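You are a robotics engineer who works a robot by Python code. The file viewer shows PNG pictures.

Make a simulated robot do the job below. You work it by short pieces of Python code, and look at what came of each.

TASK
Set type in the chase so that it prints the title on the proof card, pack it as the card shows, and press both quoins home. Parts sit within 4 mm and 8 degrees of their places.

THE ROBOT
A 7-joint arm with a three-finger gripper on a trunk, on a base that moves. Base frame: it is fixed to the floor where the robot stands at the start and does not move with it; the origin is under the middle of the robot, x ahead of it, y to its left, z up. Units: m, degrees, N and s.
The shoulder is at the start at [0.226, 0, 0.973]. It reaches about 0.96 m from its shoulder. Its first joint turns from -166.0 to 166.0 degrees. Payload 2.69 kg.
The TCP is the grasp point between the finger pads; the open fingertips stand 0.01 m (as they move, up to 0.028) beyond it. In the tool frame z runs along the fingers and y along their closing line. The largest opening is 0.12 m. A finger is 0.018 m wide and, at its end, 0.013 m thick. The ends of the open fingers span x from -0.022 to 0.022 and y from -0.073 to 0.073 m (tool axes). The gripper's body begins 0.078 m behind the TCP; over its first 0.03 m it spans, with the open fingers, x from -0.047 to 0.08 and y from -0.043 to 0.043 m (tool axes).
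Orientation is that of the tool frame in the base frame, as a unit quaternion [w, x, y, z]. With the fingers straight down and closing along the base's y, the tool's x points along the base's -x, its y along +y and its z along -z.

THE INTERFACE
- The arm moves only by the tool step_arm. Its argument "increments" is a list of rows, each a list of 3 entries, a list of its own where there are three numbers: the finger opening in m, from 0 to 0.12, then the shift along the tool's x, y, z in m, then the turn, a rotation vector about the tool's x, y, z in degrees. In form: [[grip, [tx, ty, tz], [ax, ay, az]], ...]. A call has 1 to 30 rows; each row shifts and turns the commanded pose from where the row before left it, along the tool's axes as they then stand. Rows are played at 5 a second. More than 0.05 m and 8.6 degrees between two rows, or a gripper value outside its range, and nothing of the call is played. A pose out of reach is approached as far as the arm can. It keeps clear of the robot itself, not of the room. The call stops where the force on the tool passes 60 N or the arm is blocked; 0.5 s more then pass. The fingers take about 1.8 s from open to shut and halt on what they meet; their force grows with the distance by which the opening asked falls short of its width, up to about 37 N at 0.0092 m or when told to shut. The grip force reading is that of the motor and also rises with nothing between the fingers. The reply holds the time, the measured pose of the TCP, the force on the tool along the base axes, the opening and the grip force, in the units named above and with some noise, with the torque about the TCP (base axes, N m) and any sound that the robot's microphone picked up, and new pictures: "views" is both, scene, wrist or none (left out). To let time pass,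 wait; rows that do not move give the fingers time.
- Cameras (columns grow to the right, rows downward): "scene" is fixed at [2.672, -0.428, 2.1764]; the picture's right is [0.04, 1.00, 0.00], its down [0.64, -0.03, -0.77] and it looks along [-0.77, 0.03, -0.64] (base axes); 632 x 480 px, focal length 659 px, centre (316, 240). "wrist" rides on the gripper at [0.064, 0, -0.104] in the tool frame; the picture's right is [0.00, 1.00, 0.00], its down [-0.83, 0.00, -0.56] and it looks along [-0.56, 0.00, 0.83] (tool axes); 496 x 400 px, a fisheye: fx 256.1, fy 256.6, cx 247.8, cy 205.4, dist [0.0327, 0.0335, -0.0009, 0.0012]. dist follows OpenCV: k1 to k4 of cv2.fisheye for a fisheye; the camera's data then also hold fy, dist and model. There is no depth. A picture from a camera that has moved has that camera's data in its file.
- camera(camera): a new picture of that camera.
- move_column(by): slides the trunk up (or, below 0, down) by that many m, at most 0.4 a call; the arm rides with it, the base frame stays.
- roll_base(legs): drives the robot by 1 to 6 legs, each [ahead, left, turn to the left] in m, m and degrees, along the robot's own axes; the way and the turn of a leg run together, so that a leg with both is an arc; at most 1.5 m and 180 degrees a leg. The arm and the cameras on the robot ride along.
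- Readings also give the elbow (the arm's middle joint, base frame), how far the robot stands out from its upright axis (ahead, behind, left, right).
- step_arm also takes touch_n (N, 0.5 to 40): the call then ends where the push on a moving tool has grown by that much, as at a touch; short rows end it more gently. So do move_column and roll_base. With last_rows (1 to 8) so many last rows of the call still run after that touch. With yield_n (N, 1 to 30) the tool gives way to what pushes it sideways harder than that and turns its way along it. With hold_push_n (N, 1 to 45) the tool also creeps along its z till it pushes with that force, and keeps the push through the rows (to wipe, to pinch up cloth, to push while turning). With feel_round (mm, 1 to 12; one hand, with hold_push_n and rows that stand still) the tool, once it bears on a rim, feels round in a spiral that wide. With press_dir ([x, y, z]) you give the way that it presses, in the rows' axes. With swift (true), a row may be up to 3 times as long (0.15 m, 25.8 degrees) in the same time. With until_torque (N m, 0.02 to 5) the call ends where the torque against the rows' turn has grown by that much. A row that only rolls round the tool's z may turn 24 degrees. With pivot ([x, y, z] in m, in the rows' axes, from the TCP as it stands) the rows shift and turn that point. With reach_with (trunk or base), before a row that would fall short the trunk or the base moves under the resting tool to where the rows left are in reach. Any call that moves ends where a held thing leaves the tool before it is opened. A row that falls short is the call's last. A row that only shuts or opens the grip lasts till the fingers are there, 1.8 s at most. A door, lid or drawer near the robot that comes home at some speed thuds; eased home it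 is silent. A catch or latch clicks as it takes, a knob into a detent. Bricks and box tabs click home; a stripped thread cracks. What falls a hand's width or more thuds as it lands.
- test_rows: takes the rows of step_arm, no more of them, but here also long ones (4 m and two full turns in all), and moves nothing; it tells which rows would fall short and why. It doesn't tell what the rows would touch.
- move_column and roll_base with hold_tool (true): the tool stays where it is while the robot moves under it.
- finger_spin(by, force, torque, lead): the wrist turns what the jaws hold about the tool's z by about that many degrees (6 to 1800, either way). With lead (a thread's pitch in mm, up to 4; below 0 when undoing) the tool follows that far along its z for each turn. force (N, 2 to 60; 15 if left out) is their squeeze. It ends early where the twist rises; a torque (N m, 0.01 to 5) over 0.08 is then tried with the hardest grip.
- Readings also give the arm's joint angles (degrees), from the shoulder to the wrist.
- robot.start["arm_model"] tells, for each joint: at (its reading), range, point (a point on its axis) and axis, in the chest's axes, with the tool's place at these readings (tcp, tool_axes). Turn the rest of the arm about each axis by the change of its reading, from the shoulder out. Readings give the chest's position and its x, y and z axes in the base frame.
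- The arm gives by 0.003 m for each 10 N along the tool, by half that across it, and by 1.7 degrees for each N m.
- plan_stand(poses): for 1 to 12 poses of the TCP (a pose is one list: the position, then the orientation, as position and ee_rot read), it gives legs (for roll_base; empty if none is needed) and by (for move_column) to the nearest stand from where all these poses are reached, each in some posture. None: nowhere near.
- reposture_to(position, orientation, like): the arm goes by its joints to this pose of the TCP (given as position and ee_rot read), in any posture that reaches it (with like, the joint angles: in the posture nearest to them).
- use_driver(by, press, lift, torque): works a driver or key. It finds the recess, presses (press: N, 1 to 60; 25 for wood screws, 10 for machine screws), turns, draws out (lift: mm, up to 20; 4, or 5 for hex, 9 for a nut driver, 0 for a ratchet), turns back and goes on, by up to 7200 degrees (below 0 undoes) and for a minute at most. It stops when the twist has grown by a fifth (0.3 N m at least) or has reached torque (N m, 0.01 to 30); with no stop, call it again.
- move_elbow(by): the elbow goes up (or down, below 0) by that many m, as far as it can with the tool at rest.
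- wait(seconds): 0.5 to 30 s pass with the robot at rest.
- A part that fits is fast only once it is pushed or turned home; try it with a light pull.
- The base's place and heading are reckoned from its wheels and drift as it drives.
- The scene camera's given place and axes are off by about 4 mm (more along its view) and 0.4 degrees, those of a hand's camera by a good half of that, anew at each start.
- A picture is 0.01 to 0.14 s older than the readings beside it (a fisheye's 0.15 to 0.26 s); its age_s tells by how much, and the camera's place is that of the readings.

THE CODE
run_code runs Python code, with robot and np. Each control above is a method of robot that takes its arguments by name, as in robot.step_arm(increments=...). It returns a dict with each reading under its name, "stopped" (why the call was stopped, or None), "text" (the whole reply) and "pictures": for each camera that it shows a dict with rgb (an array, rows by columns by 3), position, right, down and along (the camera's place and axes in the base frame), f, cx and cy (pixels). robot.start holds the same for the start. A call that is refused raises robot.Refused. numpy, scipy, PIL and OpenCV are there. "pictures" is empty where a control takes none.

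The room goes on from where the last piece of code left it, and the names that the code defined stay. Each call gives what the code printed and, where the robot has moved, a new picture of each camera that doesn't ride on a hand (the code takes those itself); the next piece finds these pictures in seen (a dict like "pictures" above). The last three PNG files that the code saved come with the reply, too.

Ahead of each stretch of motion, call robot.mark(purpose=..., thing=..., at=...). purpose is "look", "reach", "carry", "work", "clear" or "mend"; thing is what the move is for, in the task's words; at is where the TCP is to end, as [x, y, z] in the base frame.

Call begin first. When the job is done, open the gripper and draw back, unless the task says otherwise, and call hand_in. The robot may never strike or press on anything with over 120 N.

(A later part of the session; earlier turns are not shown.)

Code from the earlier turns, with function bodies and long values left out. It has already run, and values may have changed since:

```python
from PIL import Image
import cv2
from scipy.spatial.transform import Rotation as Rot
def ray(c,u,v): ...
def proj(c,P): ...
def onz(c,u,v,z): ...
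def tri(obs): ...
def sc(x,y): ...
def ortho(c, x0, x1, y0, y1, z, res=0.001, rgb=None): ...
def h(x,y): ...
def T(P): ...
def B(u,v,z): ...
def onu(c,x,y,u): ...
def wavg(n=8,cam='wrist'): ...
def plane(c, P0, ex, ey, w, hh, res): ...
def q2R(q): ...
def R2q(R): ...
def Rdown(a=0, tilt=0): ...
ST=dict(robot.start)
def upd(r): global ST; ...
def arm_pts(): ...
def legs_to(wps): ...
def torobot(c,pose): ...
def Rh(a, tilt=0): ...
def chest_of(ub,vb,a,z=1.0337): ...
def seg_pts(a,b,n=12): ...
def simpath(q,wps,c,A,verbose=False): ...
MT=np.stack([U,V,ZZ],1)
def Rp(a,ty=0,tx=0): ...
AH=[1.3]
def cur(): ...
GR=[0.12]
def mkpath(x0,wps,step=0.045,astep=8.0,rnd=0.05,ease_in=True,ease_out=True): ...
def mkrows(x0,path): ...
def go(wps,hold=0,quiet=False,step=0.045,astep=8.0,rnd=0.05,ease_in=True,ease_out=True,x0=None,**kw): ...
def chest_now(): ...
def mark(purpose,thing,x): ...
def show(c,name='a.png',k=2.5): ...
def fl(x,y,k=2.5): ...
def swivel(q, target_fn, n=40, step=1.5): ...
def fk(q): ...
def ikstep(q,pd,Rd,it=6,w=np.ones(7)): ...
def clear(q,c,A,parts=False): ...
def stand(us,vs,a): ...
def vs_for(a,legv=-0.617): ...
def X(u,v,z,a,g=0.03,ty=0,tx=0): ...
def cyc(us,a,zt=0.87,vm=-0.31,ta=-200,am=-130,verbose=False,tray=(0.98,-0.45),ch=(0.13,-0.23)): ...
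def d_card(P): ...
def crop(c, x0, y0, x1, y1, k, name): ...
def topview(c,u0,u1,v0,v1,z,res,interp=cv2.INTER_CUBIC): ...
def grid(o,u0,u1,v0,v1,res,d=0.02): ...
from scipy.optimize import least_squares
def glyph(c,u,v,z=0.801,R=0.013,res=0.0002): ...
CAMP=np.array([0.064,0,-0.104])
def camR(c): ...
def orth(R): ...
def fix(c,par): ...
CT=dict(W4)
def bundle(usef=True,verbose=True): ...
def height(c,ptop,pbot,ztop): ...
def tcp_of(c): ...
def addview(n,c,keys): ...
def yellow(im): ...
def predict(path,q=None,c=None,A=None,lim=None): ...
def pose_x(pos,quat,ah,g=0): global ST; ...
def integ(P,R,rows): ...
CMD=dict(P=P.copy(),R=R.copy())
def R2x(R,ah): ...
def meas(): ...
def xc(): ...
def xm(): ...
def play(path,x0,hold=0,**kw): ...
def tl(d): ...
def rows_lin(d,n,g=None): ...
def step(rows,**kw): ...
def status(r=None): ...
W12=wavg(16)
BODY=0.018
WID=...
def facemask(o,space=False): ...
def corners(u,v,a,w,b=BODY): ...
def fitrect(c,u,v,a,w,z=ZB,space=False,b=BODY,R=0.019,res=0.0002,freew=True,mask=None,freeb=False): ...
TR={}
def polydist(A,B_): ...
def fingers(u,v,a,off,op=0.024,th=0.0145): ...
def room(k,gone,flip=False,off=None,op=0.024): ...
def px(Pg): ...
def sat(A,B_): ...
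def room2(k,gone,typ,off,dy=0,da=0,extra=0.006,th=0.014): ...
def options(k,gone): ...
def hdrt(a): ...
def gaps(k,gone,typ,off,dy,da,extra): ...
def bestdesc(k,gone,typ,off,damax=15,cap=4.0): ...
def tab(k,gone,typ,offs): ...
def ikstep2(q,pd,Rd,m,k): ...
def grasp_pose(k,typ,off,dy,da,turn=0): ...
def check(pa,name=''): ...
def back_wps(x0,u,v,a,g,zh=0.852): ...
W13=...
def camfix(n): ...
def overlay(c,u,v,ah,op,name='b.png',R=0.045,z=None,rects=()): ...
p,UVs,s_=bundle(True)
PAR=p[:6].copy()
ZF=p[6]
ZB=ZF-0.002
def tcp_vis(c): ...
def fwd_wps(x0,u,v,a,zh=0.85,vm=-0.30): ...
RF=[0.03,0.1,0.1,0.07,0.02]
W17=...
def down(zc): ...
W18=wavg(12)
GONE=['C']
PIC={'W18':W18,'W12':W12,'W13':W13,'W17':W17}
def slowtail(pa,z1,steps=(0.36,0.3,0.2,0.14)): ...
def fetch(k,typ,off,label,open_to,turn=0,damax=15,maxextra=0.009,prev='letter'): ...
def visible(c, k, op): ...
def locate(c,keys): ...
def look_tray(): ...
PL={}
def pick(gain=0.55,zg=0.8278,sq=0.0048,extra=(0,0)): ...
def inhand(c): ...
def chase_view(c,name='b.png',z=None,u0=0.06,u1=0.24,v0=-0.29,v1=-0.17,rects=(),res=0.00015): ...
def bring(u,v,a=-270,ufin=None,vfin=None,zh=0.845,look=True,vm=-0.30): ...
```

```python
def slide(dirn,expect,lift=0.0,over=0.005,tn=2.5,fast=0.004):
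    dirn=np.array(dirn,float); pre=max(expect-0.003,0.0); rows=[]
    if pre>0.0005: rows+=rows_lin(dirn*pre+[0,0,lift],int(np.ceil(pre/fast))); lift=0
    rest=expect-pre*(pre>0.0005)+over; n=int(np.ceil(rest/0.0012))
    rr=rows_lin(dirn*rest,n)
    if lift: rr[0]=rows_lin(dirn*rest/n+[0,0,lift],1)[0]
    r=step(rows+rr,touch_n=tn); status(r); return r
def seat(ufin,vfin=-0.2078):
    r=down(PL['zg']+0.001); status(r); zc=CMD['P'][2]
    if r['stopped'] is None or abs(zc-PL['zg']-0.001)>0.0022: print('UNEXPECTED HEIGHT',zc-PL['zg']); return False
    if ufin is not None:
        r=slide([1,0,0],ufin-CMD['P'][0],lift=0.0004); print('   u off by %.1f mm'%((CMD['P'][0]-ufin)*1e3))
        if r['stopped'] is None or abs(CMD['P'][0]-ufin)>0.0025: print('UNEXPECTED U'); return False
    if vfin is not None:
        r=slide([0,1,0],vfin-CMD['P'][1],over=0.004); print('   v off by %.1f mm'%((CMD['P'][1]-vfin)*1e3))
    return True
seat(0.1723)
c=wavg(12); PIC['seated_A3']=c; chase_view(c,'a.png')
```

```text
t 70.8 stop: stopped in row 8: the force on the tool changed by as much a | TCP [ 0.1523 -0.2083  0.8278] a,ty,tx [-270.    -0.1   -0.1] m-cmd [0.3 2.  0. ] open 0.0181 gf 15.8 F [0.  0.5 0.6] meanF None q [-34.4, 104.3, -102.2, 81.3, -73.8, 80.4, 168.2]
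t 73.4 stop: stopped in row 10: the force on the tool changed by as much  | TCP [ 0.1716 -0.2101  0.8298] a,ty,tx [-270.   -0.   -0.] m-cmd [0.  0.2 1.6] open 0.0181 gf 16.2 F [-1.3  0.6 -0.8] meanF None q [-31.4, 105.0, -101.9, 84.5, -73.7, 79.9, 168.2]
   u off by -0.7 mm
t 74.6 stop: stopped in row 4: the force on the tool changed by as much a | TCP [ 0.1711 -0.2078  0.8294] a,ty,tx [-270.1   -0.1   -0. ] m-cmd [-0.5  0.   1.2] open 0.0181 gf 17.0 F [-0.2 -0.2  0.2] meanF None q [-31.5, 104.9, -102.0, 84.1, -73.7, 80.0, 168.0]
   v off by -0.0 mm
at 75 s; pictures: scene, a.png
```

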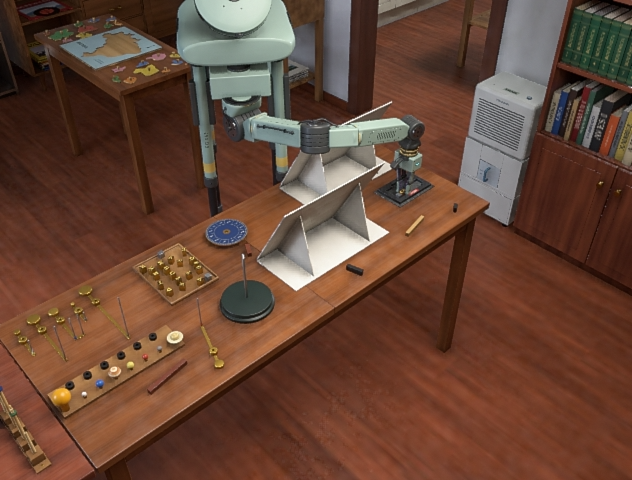

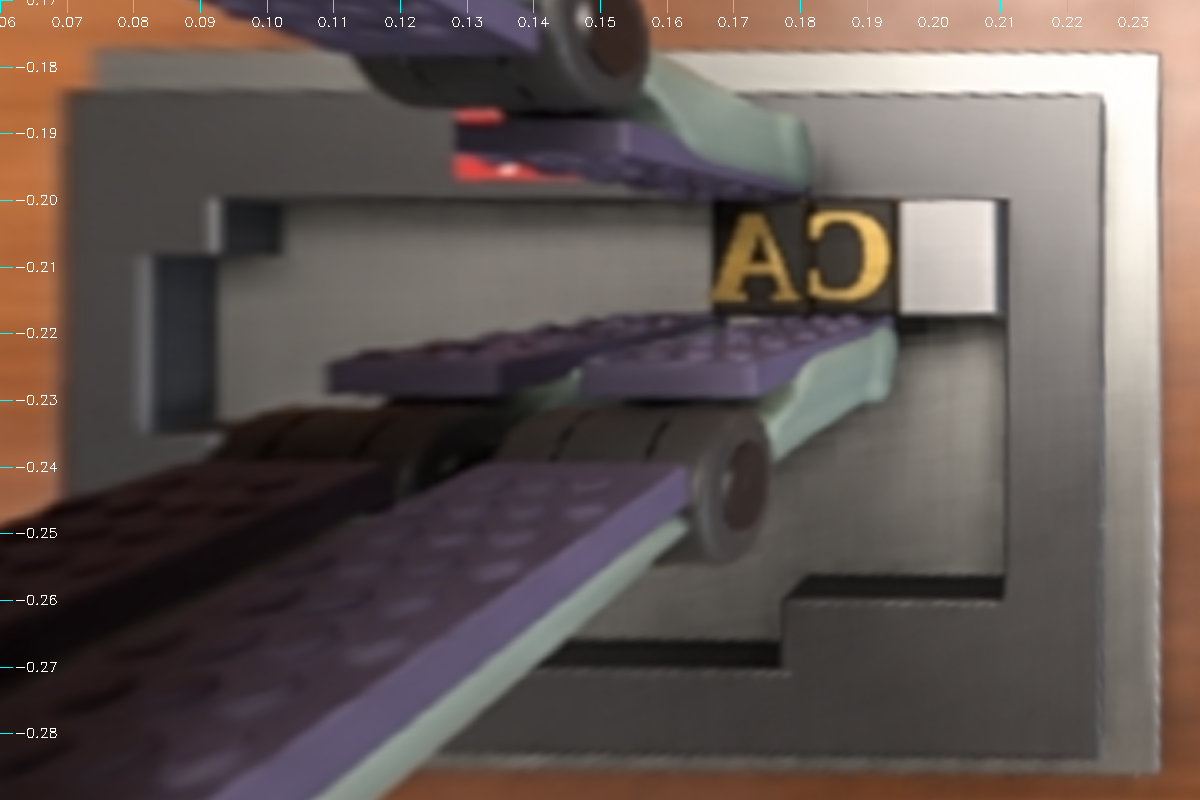

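```python
LINE=0.168
tab('N',GONE,0,[-16,-13,-10,-7,-4,3]); tab('N',GONE,2,[3,4.5,6,8])
cl=PL['cam']; u,v,a=grasp_pose('N',0,0.003,0.0013,-7); overlay(cl,u,v,a,0.0232,name='a.png',rects=[TR[j] for j in TR if j not in GONE])
for k in['N','M','H','B']: print(k,np.round(fitrect(cl,*TR[k],z=ZB)[0],4),np.round(TR[k],4))
```

```text
N t 0 off -16 gap 1.6 dy 6.2 da 0 extra 15.9 [(1.64, 'M', 2), (1.71, 'N', 2), (3.07, 'R2', 0)]
  N t 0 off -13 gap 1.2 dy 0.8 da 0 extra 4.1 [(1.23, 'N', 2), (1.25, 'M', 2), (2.72, 'R2', 0)]
  N t 0 off -10 gap 1.0 dy 0.8 da -7 extra 5.4 [(1.04, 'M', 2), (1.05, 'N', 2), (2.71, 'N', 0)]
  N t 0 off -7 gap 1.1 dy 1.0 da -8 extra 5.9 [(1.06, 'M', 2), (1.07, 'N', 2), (3.08, 'N', 0)]
  N t 0 off -4 gap 1.1 dy 1.0 da -8 extra 5.9 [(1.06, 'M', 2), (1.07, 'N', 2), (2.92, 'N', 1)]
  N t 0 off 3 gap 1.5 dy 1.2 da -10 extra 5.8 [(1.54, 'N', 2), (1.63, 'M', 2), (1.72, 'N', 1)]
  N t 2 off 3 gap 1.6 dy -6.1 da 0 extra 15.7 [(1.63, 'M', 0), (1.72, 'N', 0), (2.9, 'R2', 2)]
  N t 2 off 4.5 gap 1.9 dy -6.4 da 0 extra 16.5 [(1.87, 'N', 0), (1.91, 'M', 0), (3.52, 'R2', 2)]
  N t 2 off 6 gap 2.1 dy -6.1 da 0 extra 16.6 [(2.09, 'M', 0), (2.11, 'N', 0), (3.49, 'R2', 2)]
  N t 2 off 8 gap 2.4 dy -4.5 da 5 extra 15.3 [(2.43, 'M', 0), (2.45, 'N', 0), (3.65, 'R2', 2)]
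N [  1.0656  -0.4712 -74.1646   0.0141   0.018 ] [  1.0658  -0.4711 -74.9308   0.0144]
M [  1.0308  -0.47   -93.0085   0.0261   0.018 ] [  1.0306  -0.4741 -91.3815   0.0178]
H [  1.0311  -0.4399 -89.9948   0.0178   0.018 ] [  1.0311  -0.4393 -88.3344   0.0148]
B [  1.0685  -0.4418 -97.155    0.0128   0.018 ] [  1.0686  -0.4416 -96.0686   0.0128]
at 75 s; pictures: a.png
```

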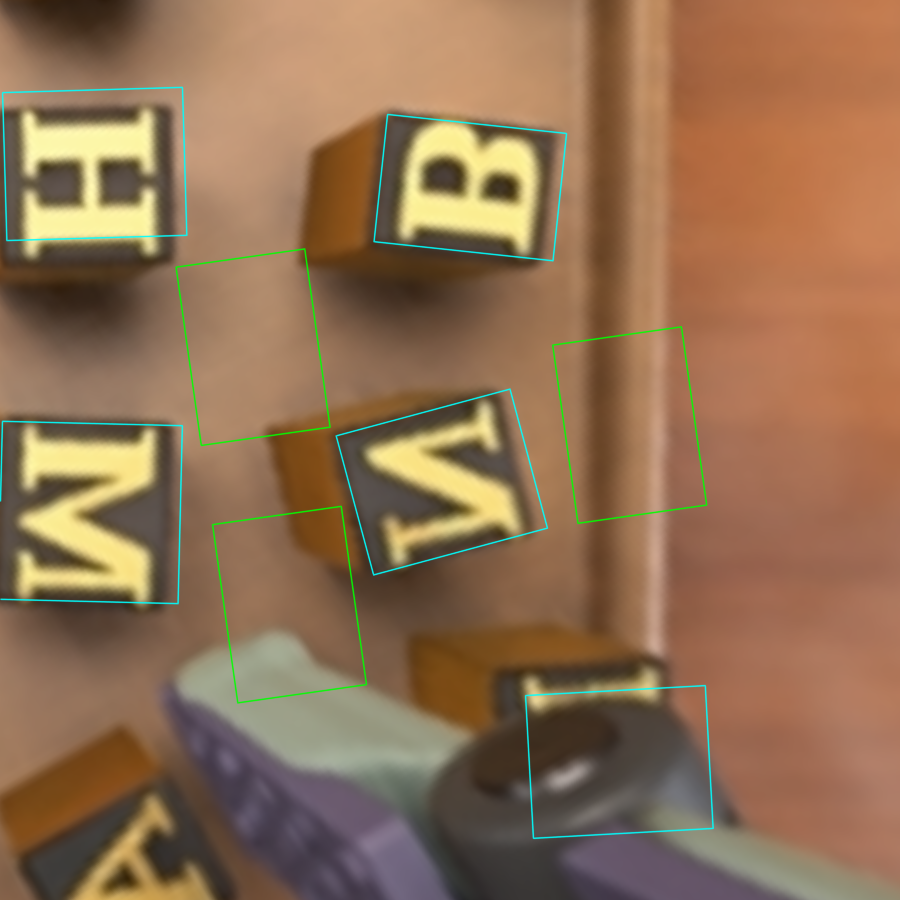

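```python
TR['H'][:3]=[1.0311,-0.4412,-89]; TR['R2'][:3]=[1.0806,-0.4970,-87]; TR['N'][2]=-74.5
tab('N',GONE,0,[1.5,2,2.5,3])
fetch('N',0,0.0025,'letter N',0.025,prev='letter A')
```

```text
N t 0 off 1.5 gap 1.0 dy 1.1 da -7 extra 5.9 [(0.99, 'M', 2), (1.03, 'N', 2), (2.07, 'N', 1)]
  N t 0 off 2 gap 1.0 dy 1.1 da -6 extra 5.8 [(0.98, 'M', 2), (1.01, 'N', 2), (1.91, 'N', 1)]
  N t 0 off 2.5 gap 1.7 dy 2.1 da -15 extra 7.5 [(1.69, 'N', 1), (1.7, 'H', 2), (1.84, 'N', 2)]
  N t 0 off 3 gap 1.6 dy 1.7 da -15 extra 6.8 [(1.59, 'N', 1), (1.68, 'H', 2), (2.21, 'M', 2)]
N gaps [(1.69, 'N', 1), (1.7, 'H', 2), (1.84, 'N', 2)] pose 1.0679 -0.4685 -359.5 op 0.0255
 rows 29 end q [ 78.  97. -91.  85. -83.  89. 152.] arm 0.048 hand 0.051 leg 0.015 err 0.0058 j7 150.0 172.0
NOT OK
at 75 s; pictures: none, as the robot has not moved
```

```python
def back_wps(x0,u,v,a,g,zh=0.852):
    a0=x0[3]; zt=0.95 if abs(a0+270)<25 else 0.98
    am=a0+np.clip(a-a0,-8,25)
    return [X(x0[0],x0[1],0.875,a0,x0[6]),X(max(0.29,x0[0]+0.08),-0.288,zt,a0+max(0,am-a0)*0.3,g),X(0.52,-0.30,zt,am,g),X(u-0.05,v+0.012,0.90,a-np.clip(a-am,-10,10),g),X(u,v,zh,a,g)]
fetch('N',0,0.0027,'letter N',0.0225,prev='letter A')
```

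```text
N gaps [(1.62, 'N', 1), (1.73, 'H', 2), (2.03, 'N', 2)] pose 1.0678 -0.4683 -359.5 op 0.0254
 rows 29 end q [ 78.  94. -88.  85. -86.  93. 152.] arm 0.048 hand 0.054 leg 0.016 err 0.0000 j7 151.0 172.0
t 75.2 stop: - | TCP [ 0.1723 -0.2076  0.8297] a,ty,tx [-270.1    0.2    0. ] m-cmd [0.7 0.2 1.5] open 0.0225 gf 0.1 F [-1.5 -0.7  0.3] meanF [-1.7 -0.4  0.2] q [-31.3, 104.9, -101.9, 84.4, -73.7, 79.9, 168.0]
t 81.3 stop: - | TCP [ 1.0674 -0.468   0.8416] a,ty,tx [-359.4   -0.    -0.1] m-cmd [-0.4  0.3 -0.4] open 0.0253 gf 0.0 F [ 0.1 -0.7  0.4] meanF None q [77.8, 96.4, -90.7, 85.1, -83.6, 89.8, 152.0]
  located by [('A2', 1.1), ('E', 0.3), ('O', 0.7), ('S1', 0.7), ('S2', 18.2)] shift [-0.2  0.6  0.7]
  tip [ 1.0657 -0.467   0.8141] a -359.2 wanted-tip mm [ 2.1 -1.3] wanted-cmd [-0.  0.] target fit-map [-10.1  -0.9] -3.4
  gaps now [(-0.4, 'H', 2), (0.5, 'M', 1), (2.0, 'M', 2), (2.1, 'N', 0)]
at 81 s; pictures: scene, b.png, a.png
```

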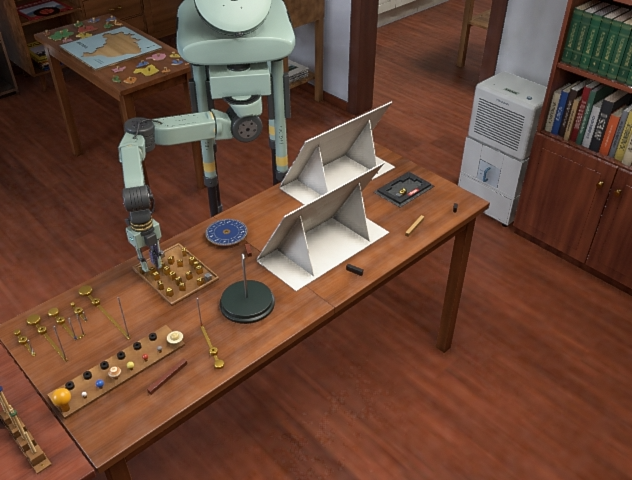

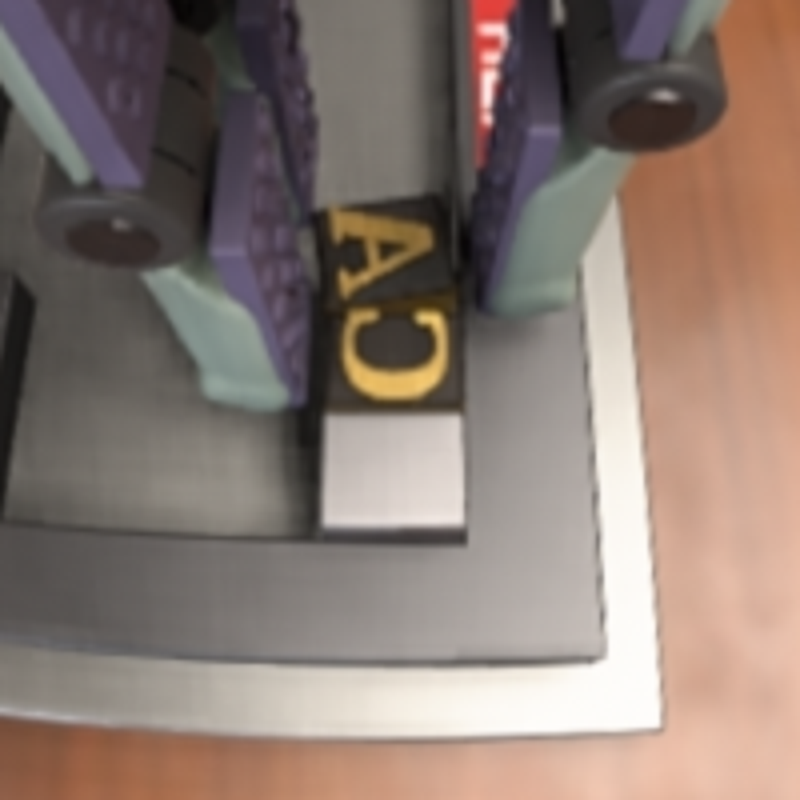

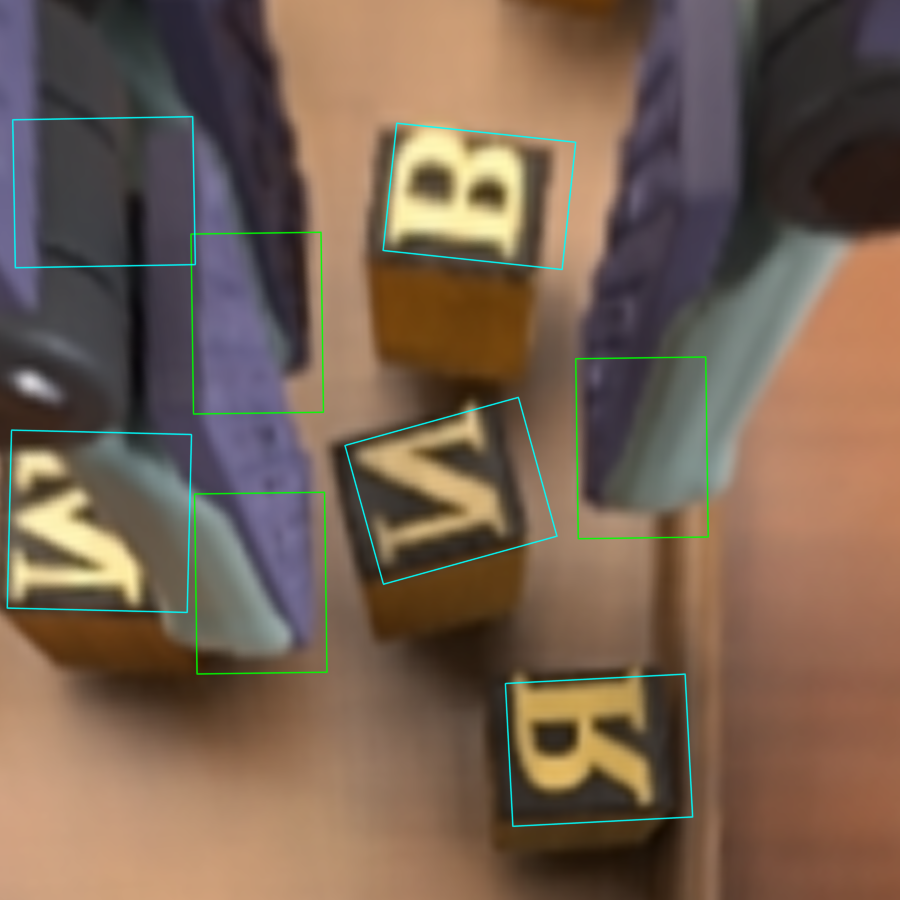

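```python
c=PIC['tray_N']; show(c,'b.png',2)
def relook(keys):
    c=PIC['tray_'+PL['k']]; op=ST['opening']; cl=locate(c,keys); Pv,Rv=tcp_vis(cl); tip=Pv+Rv[:,2]*0.028; ah=R2x(Rv,PL['a'])[0]; PL['cam']=cl; PL['tip']=tip
    print('  tip',tip,'a %.1f'%ah,'wanted-tip mm',((np.array([PL['u'],PL['v']])-tip[:2])*1e3).round(1))
    F=fingers(tip[0],tip[1],ah-90,0,op,0.013); print('  gaps now',[(float(round(x[0],1)),x[1],x[2]) for x in sorted((sat(f,corners(*TR[j])),j,i) for i,f in enumerate(F) for j in TR if j not in GONE)[:5]])
    overlay(cl,tip[0],tip[1],ah,op,name='a.png',rects=[TR[j] for j in TR if j not in GONE])
print({k:UVs[k].round(4) for k in['N','B','R2','M','H']})
relook(['B','N','R2','A2','E','O','S1'])
print(tcp_of(c),T(ST['position']),ST['ee_rot'])
```

```text
{'N': array([ 1.0655, -0.4709]), 'B': array([ 1.068 , -0.4416]), 'R2': array([ 1.0803, -0.496 ]), 'M': array([ 1.0301, -0.4736]), 'H': array([ 1.0302, -0.4415])}
  located by [('B', 1.6), ('N', 1.2), ('R2', 0.7), ('A2', 0.5), ('E', 1.0), ('O', 0.4), ('S1', 1.5)] shift [0.7 0.4 2.7]
  tip [ 1.067  -0.4677  0.8159] a -359.2 wanted-tip mm [ 0.8 -0.7]
  gaps now [(0.9, 'H', 2), (1.5, 'M', 2), (1.7, 'M', 1), (2.2, 'N', 1), (2.8, 'N', 2)]
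(array([ 1.0664, -0.4681,  0.8412]), array([-0.051 ,  0.1268, -0.2696])) [ 1.0684 -0.468   0.842 ] [0.0, -0.35, 0.937, 0.001]
at 81 s; pictures: b.png, a.png
```

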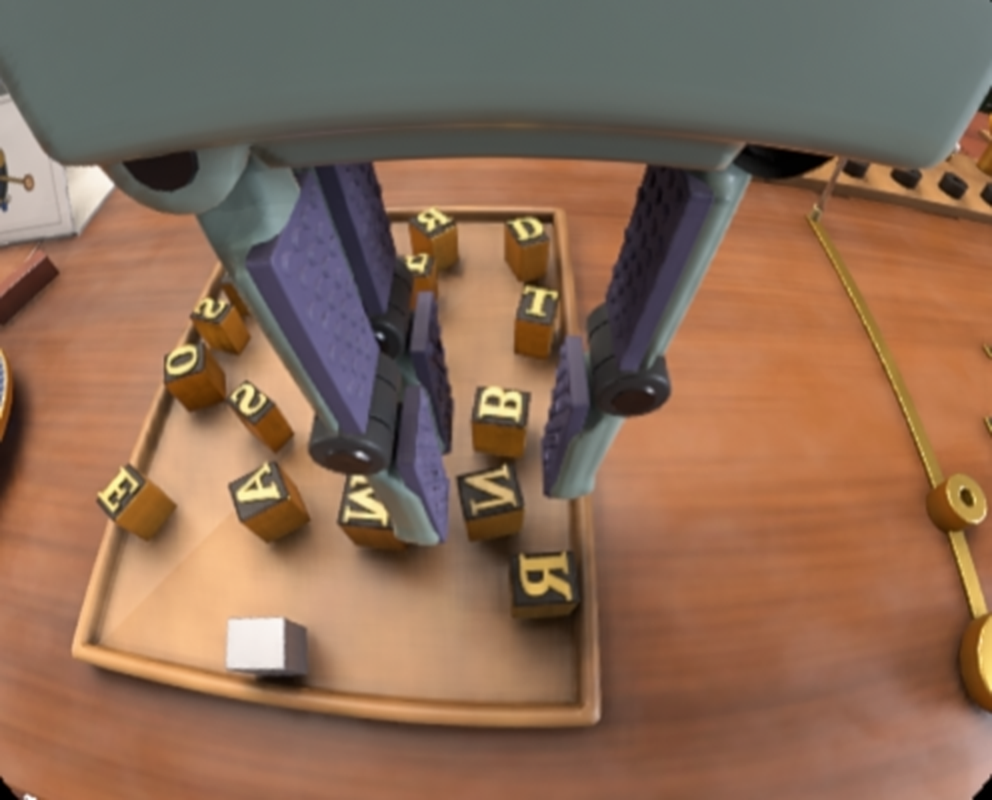

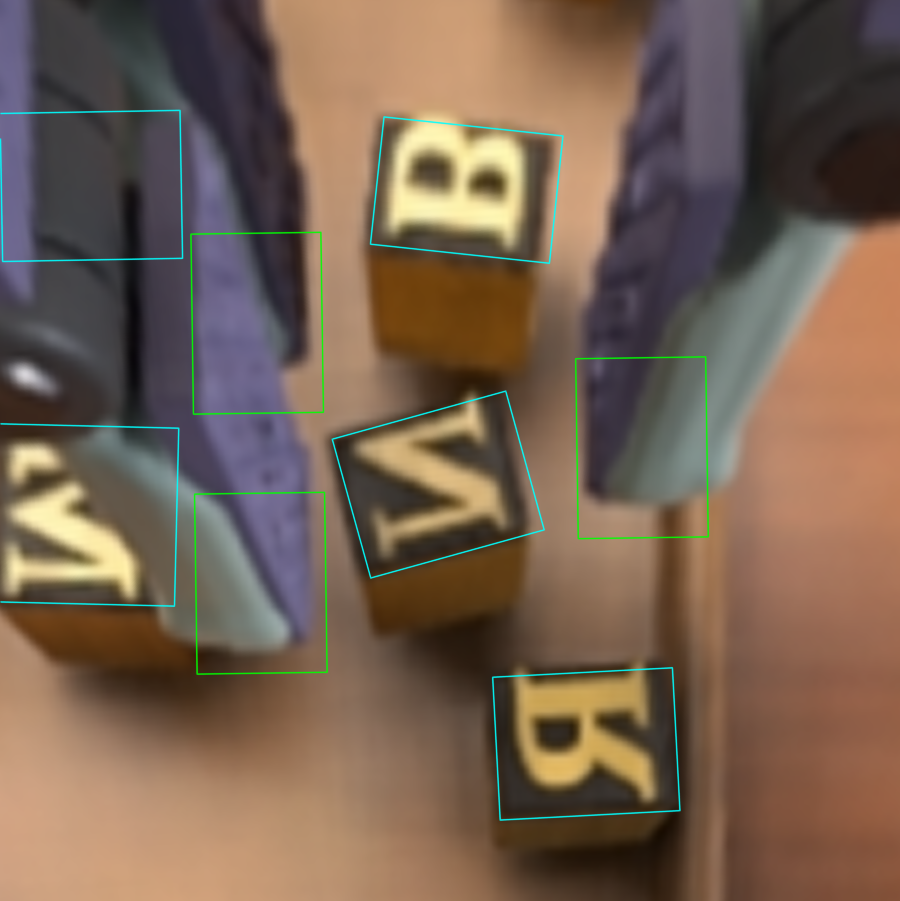

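```python
u1,v1,a1=grasp_pose('N',0,0.002,0.0003,0); u0,v0,a0=PL['u'],PL['v'],PL['a']
for t in np.linspace(0,1,5):
    F=fingers(u0+(u1-u0)*t,v0+(v1-v0)*t,a0+(a1-a0)*t-90,0,0.0253-0.004*t,0.013)
    print(t,[(float(round(x[0],1)),x[1],x[2]) for x in sorted((sat(f,corners(*TR[j])),j,i) for i,f in enumerate(F) for j in TR if j not in GONE)[:4]])
def pick(gain=0.35,zg=0.8278,sq=0.0048,extra=(0,0),final=None):
    d=(np.array([PL['u'],PL['v']])-PL['tip'][:2])*gain+np.array(extra); h_=CMD['P'][2]-zg
    r=step(rows_lin([d[0],d[1],-0.0015],2)+rows_lin([0,0,-0.0055],3)+rows_lin([0,0,-(h_-0.007)],2),touch_n=2.5); status(r)
    k=PL['k']; size=BODY if PL['typ']%2==0 else TR[k][3]
    if r['stopped'] is None:
        rows=[]
        if final is not None:
            x0=xc(); x1=x0.copy(); x1[0]+=final[0]-PL['u']; x1[1]+=final[1]-PL['v']; x1[3]=final[2]; x1[6]=final[3]
            rows=mkrows(x0,mkpath(x0,[x1],step=0.002,astep=4,ease_in=False,ease_out=False)); rows+=[[final[3],[0,0,0],[0,0,0]]]; AH[0]=final[2]
        r=step(rows+[[float(size-sq),[0,0,0],[0,0,0]]]*2); status(r); PL['zg']=meas()[0][2]; GONE.append(k)
    c=wavg(12); PIC['held_'+k]=c; PL['f']=crop(c,170,170,330,330,7,'a.png'); inhand(c)
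pick(final=(u1,v1,a1,0.0213))
```

```text
0.0 [(1.6, 'N', 1), (1.8, 'H', 2), (2.0, 'N', 2), (2.3, 'M', 2)]
0.25 [(0.3, 'H', 2), (1.2, 'N', 2), (1.6, 'N', 1), (1.9, 'M', 2)]
0.5 [(0.6, 'N', 2), (1.5, 'M', 2), (1.6, 'N', 1), (1.7, 'H', 2)]
0.75 [(0.9, 'M', 2), (0.9, 'N', 2), (1.5, 'N', 1), (2.5, 'N', 0)]
1.0 [(0.1, 'M', 2), (1.3, 'N', 1), (1.4, 'N', 2), (2.0, 'N', 0)]
t 83.1 stop: - | TCP [ 1.0671 -0.4694  0.8266] a,ty,tx [-359.4   -0.    -0. ] m-cmd [-1.  -0.9 -1.2] open 0.0253 gf 0.0 F [ 0.3  0.  -0.6] meanF None q [78.0, 96.0, -91.3, 85.6, -84.0, 89.2, 152.2]
t 85.2 stop: - | TCP [ 1.0657 -0.4709  0.827 ] a,ty,tx [-344.4   -0.    -0. ] m-cmd [-0.1 -1.6 -0.8] open 0.0181 gf 17.2 F [-0.3  0.3 -0.3] meanF [-0.1  0.1 -0. ] q [78.3, 95.8, -91.0, 86.0, -84.2, 89.4, 137.5]
  near face at x = 8.3 mm
at 85 s; pictures: scene, a.png, b.png
```

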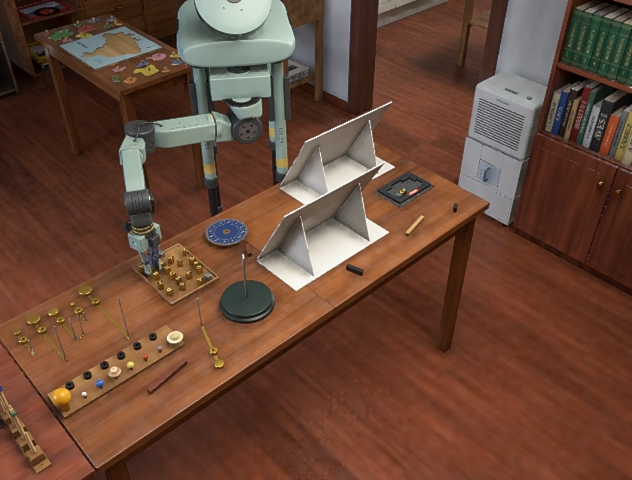

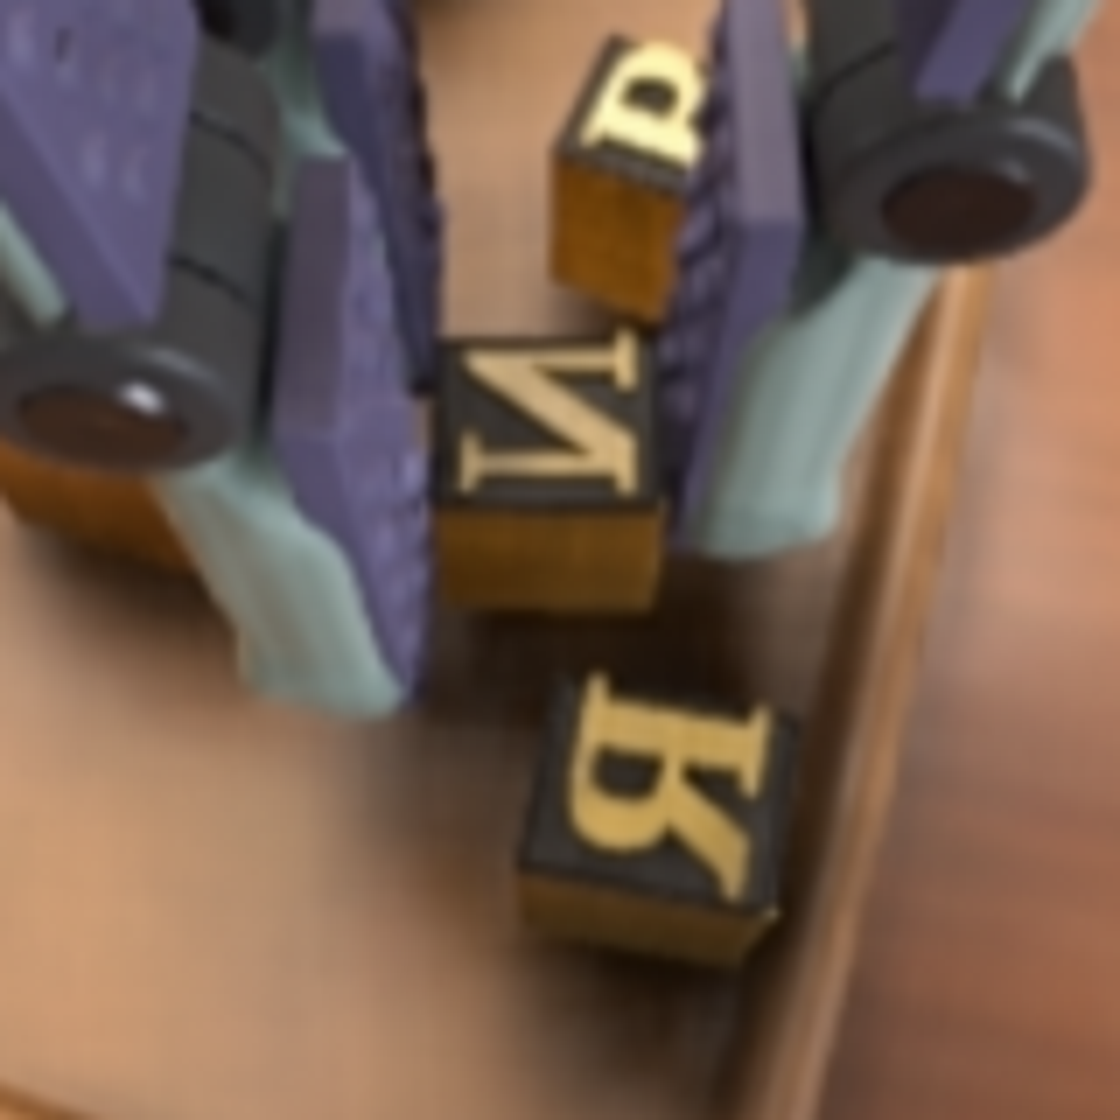

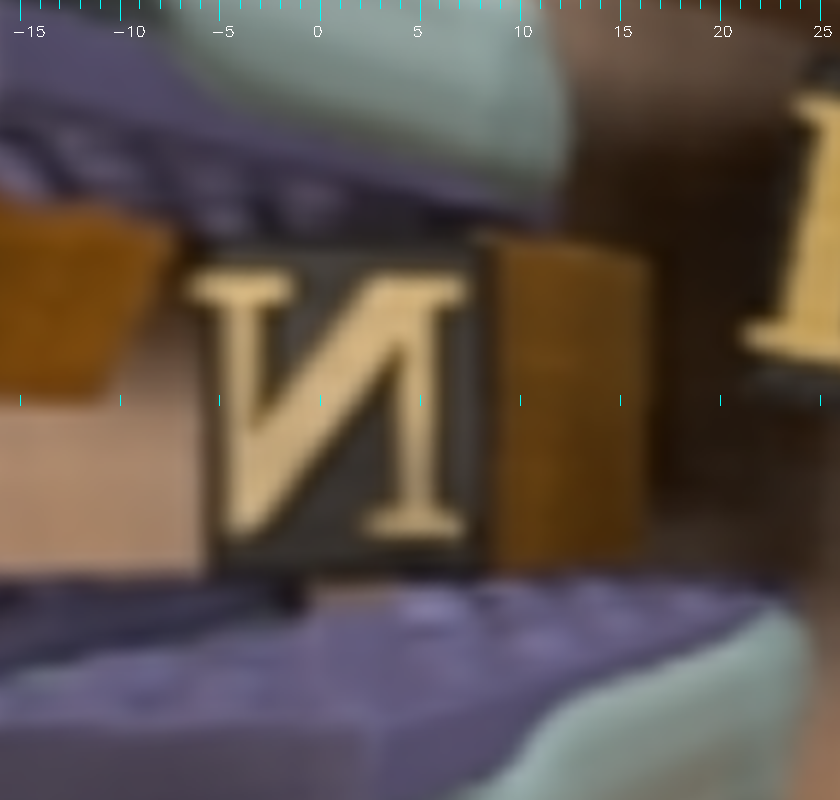

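```python
bring(0.152,-0.2115,ufin=0.168-0.009,vfin=-0.2078)
```

```text
rows 30 end q [ -33.  105. -102.   82.  -74.   81.  168.] arm 0.031 hand 0.052 leg 0.017 err 0.0001 j7 137.0 172.0
t 91.2 stop: - | TCP [ 0.1528 -0.2122  0.8454] a,ty,tx [-270.2    0.1    0.2] m-cmd [ 0.8 -0.7  0.4] open 0.0181 gf 17.4 F [-0.2  0.1  0.2] meanF None q [-34.1, 106.2, -101.1, 81.8, -72.4, 81.7, 168.5]
at 91 s; pictures: scene, a.png, b.png
```

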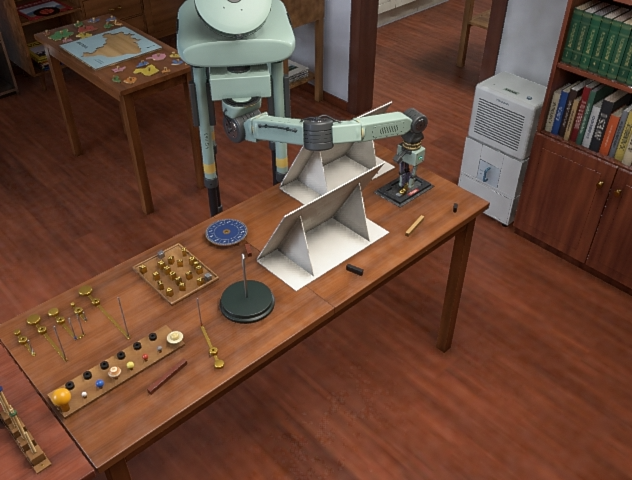

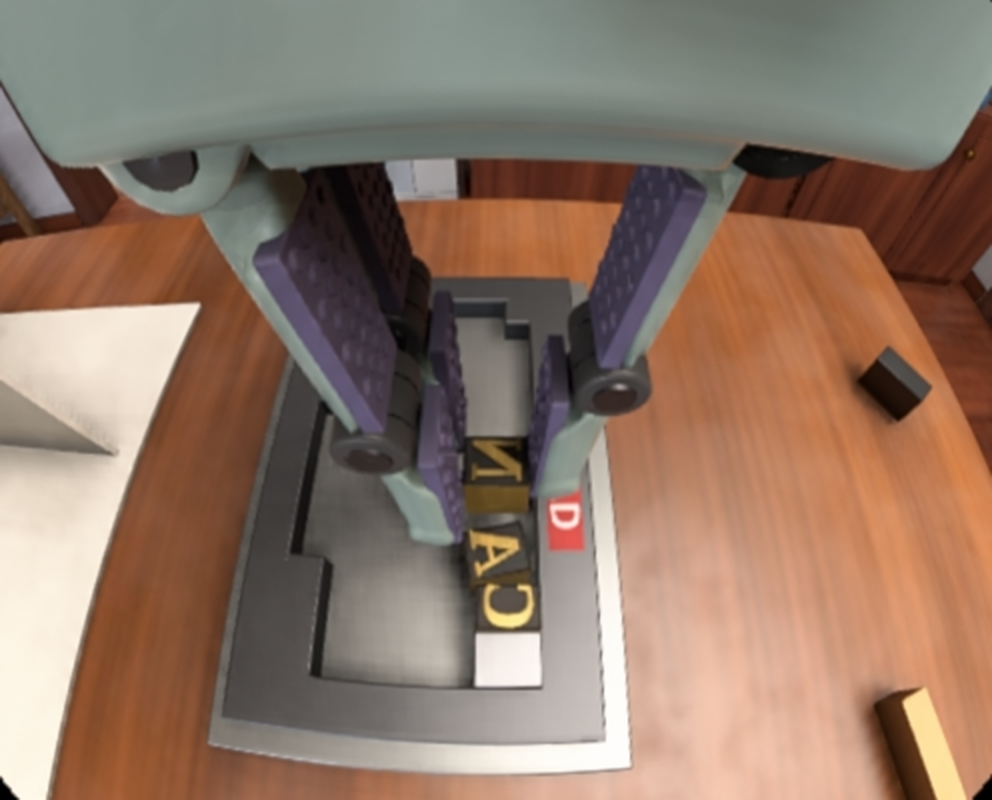

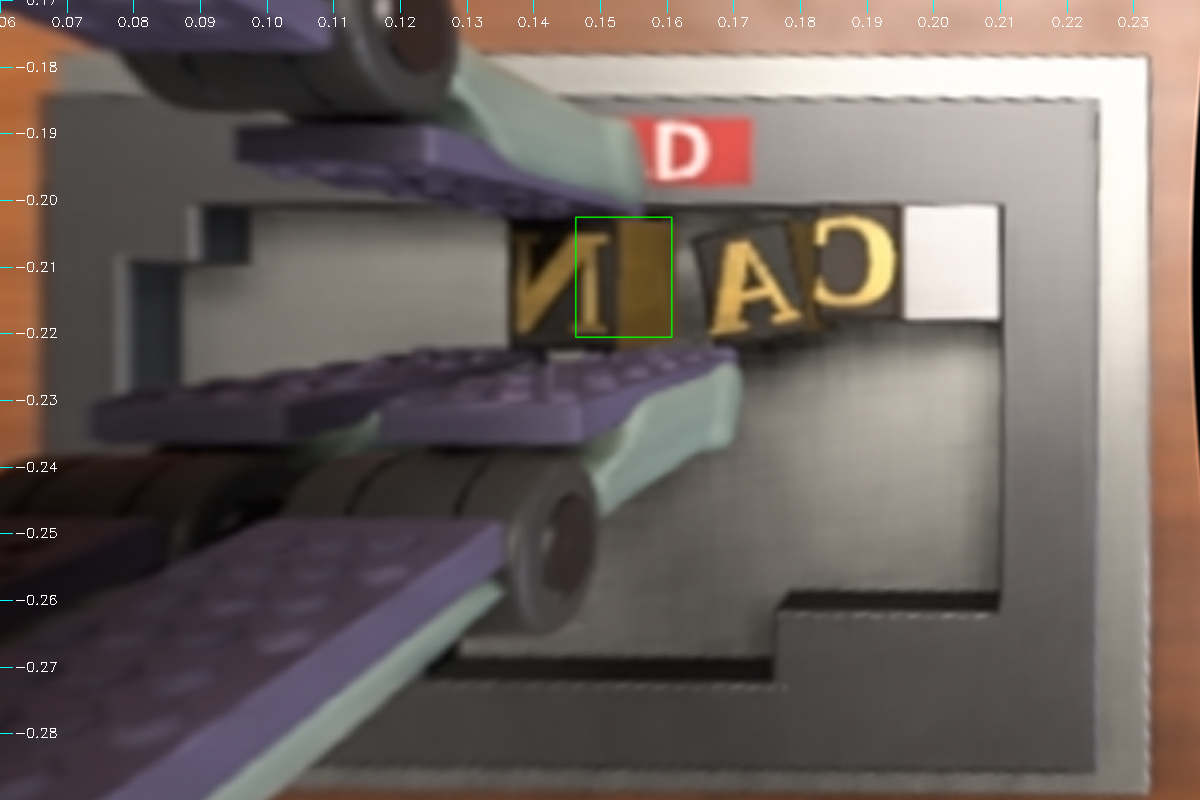

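```python
def down(zc,d=(0,0)):
    h_=CMD['P'][2]-(zc+0.003); n=max(2,int(np.ceil(h_/0.005))); rows=rows_lin([0,0,-h_],n)
    rows[0]=rows_lin([d[0],d[1],-h_/n],1)[0]
    return step(rows+rows_lin([0,0,-0.007],5),touch_n=2.5)
def seat(ufin,vfin=-0.2078,d=(0,0),utol=0.0025):
    r=down(PL['zg']+0.001,d); status(r); zc=CMD['P'][2]
    if r['stopped'] is None or abs(zc-PL['zg']-0.001)>0.0022: print('UNEXPECTED HEIGHT',zc-PL['zg']); return False
    if ufin is not None:
        r=slide([1,0,0],ufin-CMD['P'][0],lift=0.0002); print('   u off by %.1f mm'%((CMD['P'][0]-ufin)*1e3))
        if r['stopped'] is None or abs(CMD['P'][0]-ufin)>utol: print('UNEXPECTED U'); return False
    if vfin is not None:
        r=slide([0,1,0],vfin-CMD['P'][1],over=0.004); print('   v off by %.1f mm'%((CMD['P'][1]-vfin)*1e3))
    return True
seat(0.159,d=(-0.001,-0.002))
c=wavg(12); PIC['seated_N']=c; chase_view(c,'a.png')
```

```text
t 93.2 stop: stopped in row 8: the force on the tool changed by as much a | TCP [ 0.1514 -0.2125  0.8277] a,ty,tx [-270.1    0.     0.2] m-cmd [0.4 1.  0. ] open 0.0181 gf 17.6 F [ 0.5 -0.   1.3] meanF None q [-34.5, 104.9, -102.2, 81.9, -73.5, 80.3, 168.9]
t 95.1 stop: stopped in row 7: the force on the tool changed by as much a | TCP [ 0.158  -0.2129  0.8281] a,ty,tx [-270.2    0.1    0.2] m-cmd [0.  0.6 0.2] open 0.0181 gf 17.1 F [-2.  -0.2 -0.8] meanF None q [-33.2, 105.2, -102.1, 83.4, -73.5, 80.0, 169.0]
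   u off by -1.0 mm
t 96.7 stop: stopped in row 5: the force on the tool changed by as much a | TCP [ 0.1586 -0.2088  0.828 ] a,ty,tx [-270.1    0.     0.2] m-cmd [0.6 0.  0.1] open 0.0181 gf 16.4 F [-1.6 -0.9  0.2] meanF None q [-33.4, 105.0, -102.2, 82.3, -73.4, 80.2, 168.2]
   v off by -1.0 mm
at 97 s; pictures: scene, a.png
```

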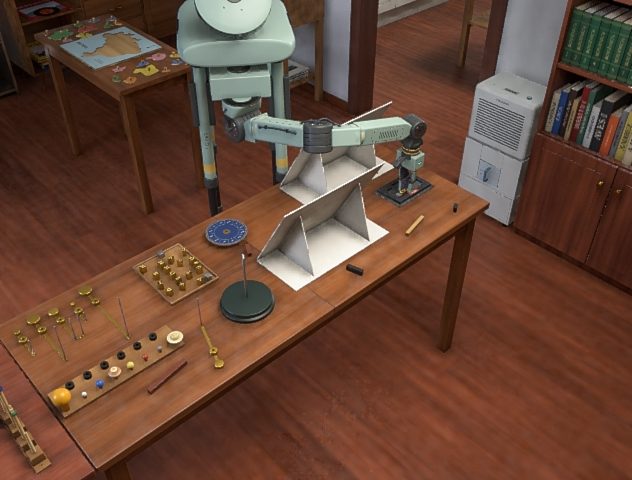

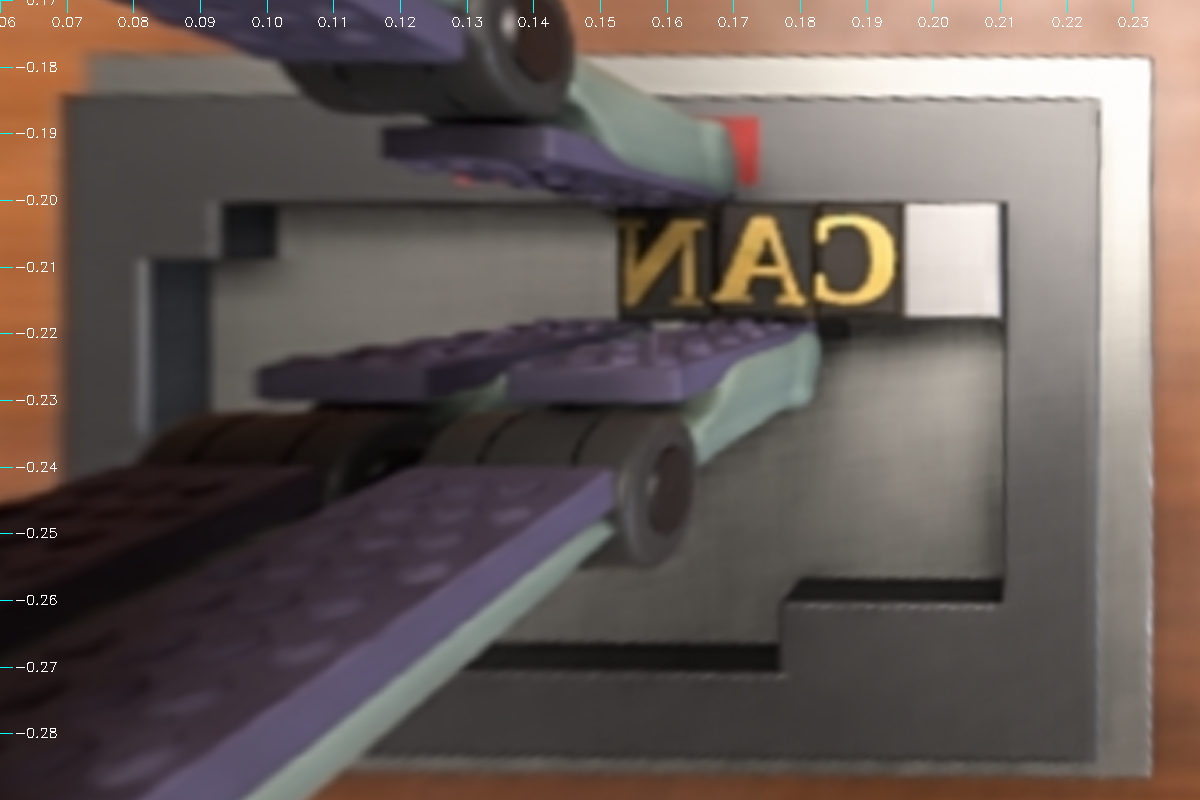

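```python
LINE=0.1530
def visible(c,k,op):
    P=B(*UVs[k],ZF); uv=proj(c,P)
    if not(25<uv[0]<470 and 22<uv[1]<290): return False
    Pv,Rv=tcp_vis(c); q=Rv.T@(T(P)-Pv); cam=CAMP+PAR[:3]; t=cam+(q-cam)*(0.028-cam[2])/(q[2]-cam[2])
    if np.hypot(q[0]-0.06,q[1])>0.125: return False
    if t[0]>0.033 or (t[1]<0 and t[0]>0.02) or abs(t[1])<op/2-0.0065: return True
    return abs(t[1])>op/2+0.026+max(0,0.01-t[0])*0.75
def fetch(k,typ,off,label,open_to,turn=0,damax=4,maxextra=0.009,prev='letter',ease=(-0.0005,0),desc=None,pre=None):
    b=bestdesc(k,GONE,typ,off,damax) if desc is None else (0,*desc,gaps(k,GONE,typ,off,*desc)[:3]); size=BODY if typ%2==0 else TR[k][3]
    extra=b[3]; dy=b[1]
    if desc is None and gaps(k,GONE,typ,off,0,0,maxextra)[0][0]>3: extra=maxextra; dy=0; b=(b[0],0,0,extra,gaps(k,GONE,typ,off,0,0,maxextra)[:3])
    u,v,a=grasp_pose(k,typ,off,dy,b[2],turn); op=size+extra; print(k,'gaps',[(float(x[0]),x[1],x[2]) for x in b[4]],'pose',round(u,4),round(v,4),round(a,1),'op',round(op,4))
    x0=xc(); x0[6]=open_to; x0[:2]+=ease
    pa=slowtail(mkpath(x0,back_wps(x0,u,v,a,op,0.858),rnd=[0.025,0.07,0.12,0.04]),0.842)
    PL.update(k=k,typ=typ,off=off,u=u,v=v,a=a,op=op,label=label)
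    if not check(pa): print('NOT OK'); return
    if open_to!=GR[0]:
        mark('clear',prev,X(x0[0],x0[1],0.875,0)); r=step((rows_lin([ease[0],ease[1],0],1) if any(ease) else [])+[[open_to,[0,0,0],[0,0,0]]]); status(r)
        PIC['rel_before_'+k]=c=wavg(8); crop(c,150,170,350,370,4,'b.png')
    mark('reach',label,X(u,v,0.8275,0)); r=play(pa,xc(),hold=2); status(r)
    look_tray()
tab('T',GONE,0,[1.5,5.8])
fetch('T',0,0.0058,'letter T',0.025,prev='letter N')
```

```text
T t 0 off 1.5 gap 4.2 dy -0.3 da 4 extra 10.1 [(4.25, 'D', 0), (4.3, 'T', 0), (4.96, 'T', 1)]
  T t 0 off 5.8 gap 4.3 dy -0.4 da 4 extra 10.2 [(4.29, 'T', 0), (4.3, 'D', 0), (5.0, 'T', 1)]
T gaps [(3.76, 'D', 0), (4.5, 'T', 0), (4.5, 'T', 1)] pose 1.0754 -0.395 -283 op 0.027
 rows 29 end q [ 66.  90. -82.  75. -92.  97.  77.] arm 0.040 hand 0.054 leg 0.039 err 0.0000 j7 77.0 172.0
t 97.4 stop: - | TCP [ 0.1589 -0.2086  0.8279] a,ty,tx [-270.1    0.     0.2] m-cmd [ 1.3  0.2 -0. ] open 0.0244 gf 0.1 F [ 0.1  0.7 -0.5] meanF None q [-33.4, 105.0, -102.2, 82.3, -73.4, 80.2, 168.2]
t 104.4 stop: - | TCP [ 1.0747 -0.3958  0.8402] a,ty,tx [-282.8   -0.     0.2] m-cmd [-0.7 -0.8 -1.8] open 0.0259 gf 0.1 F [-0.5 -0.3 -0.2] meanF [-0.5  0.4  0.3] q [66.7, 92.5, -86.0, 75.4, -88.5, 94.3, 77.1]
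  located by [('B', 2.0), ('M', 5.0), ('R2', 0.8)] shift [-1.7  1.   0.1]
  tip [ 1.0724 -0.3948  0.8127] a -282.6 wanted-tip mm [ 3.1 -0.2] wanted-cmd [-0.  0.] target fit-map [ -6.9 -20.6] 87.4
  gaps now [(3.5, 'T', 0), (3.8, 'G', 2), (4.3, 'T', 1), (4.8, 'D', 0)]
at 104 s; pictures: scene, b.png, a.png
```

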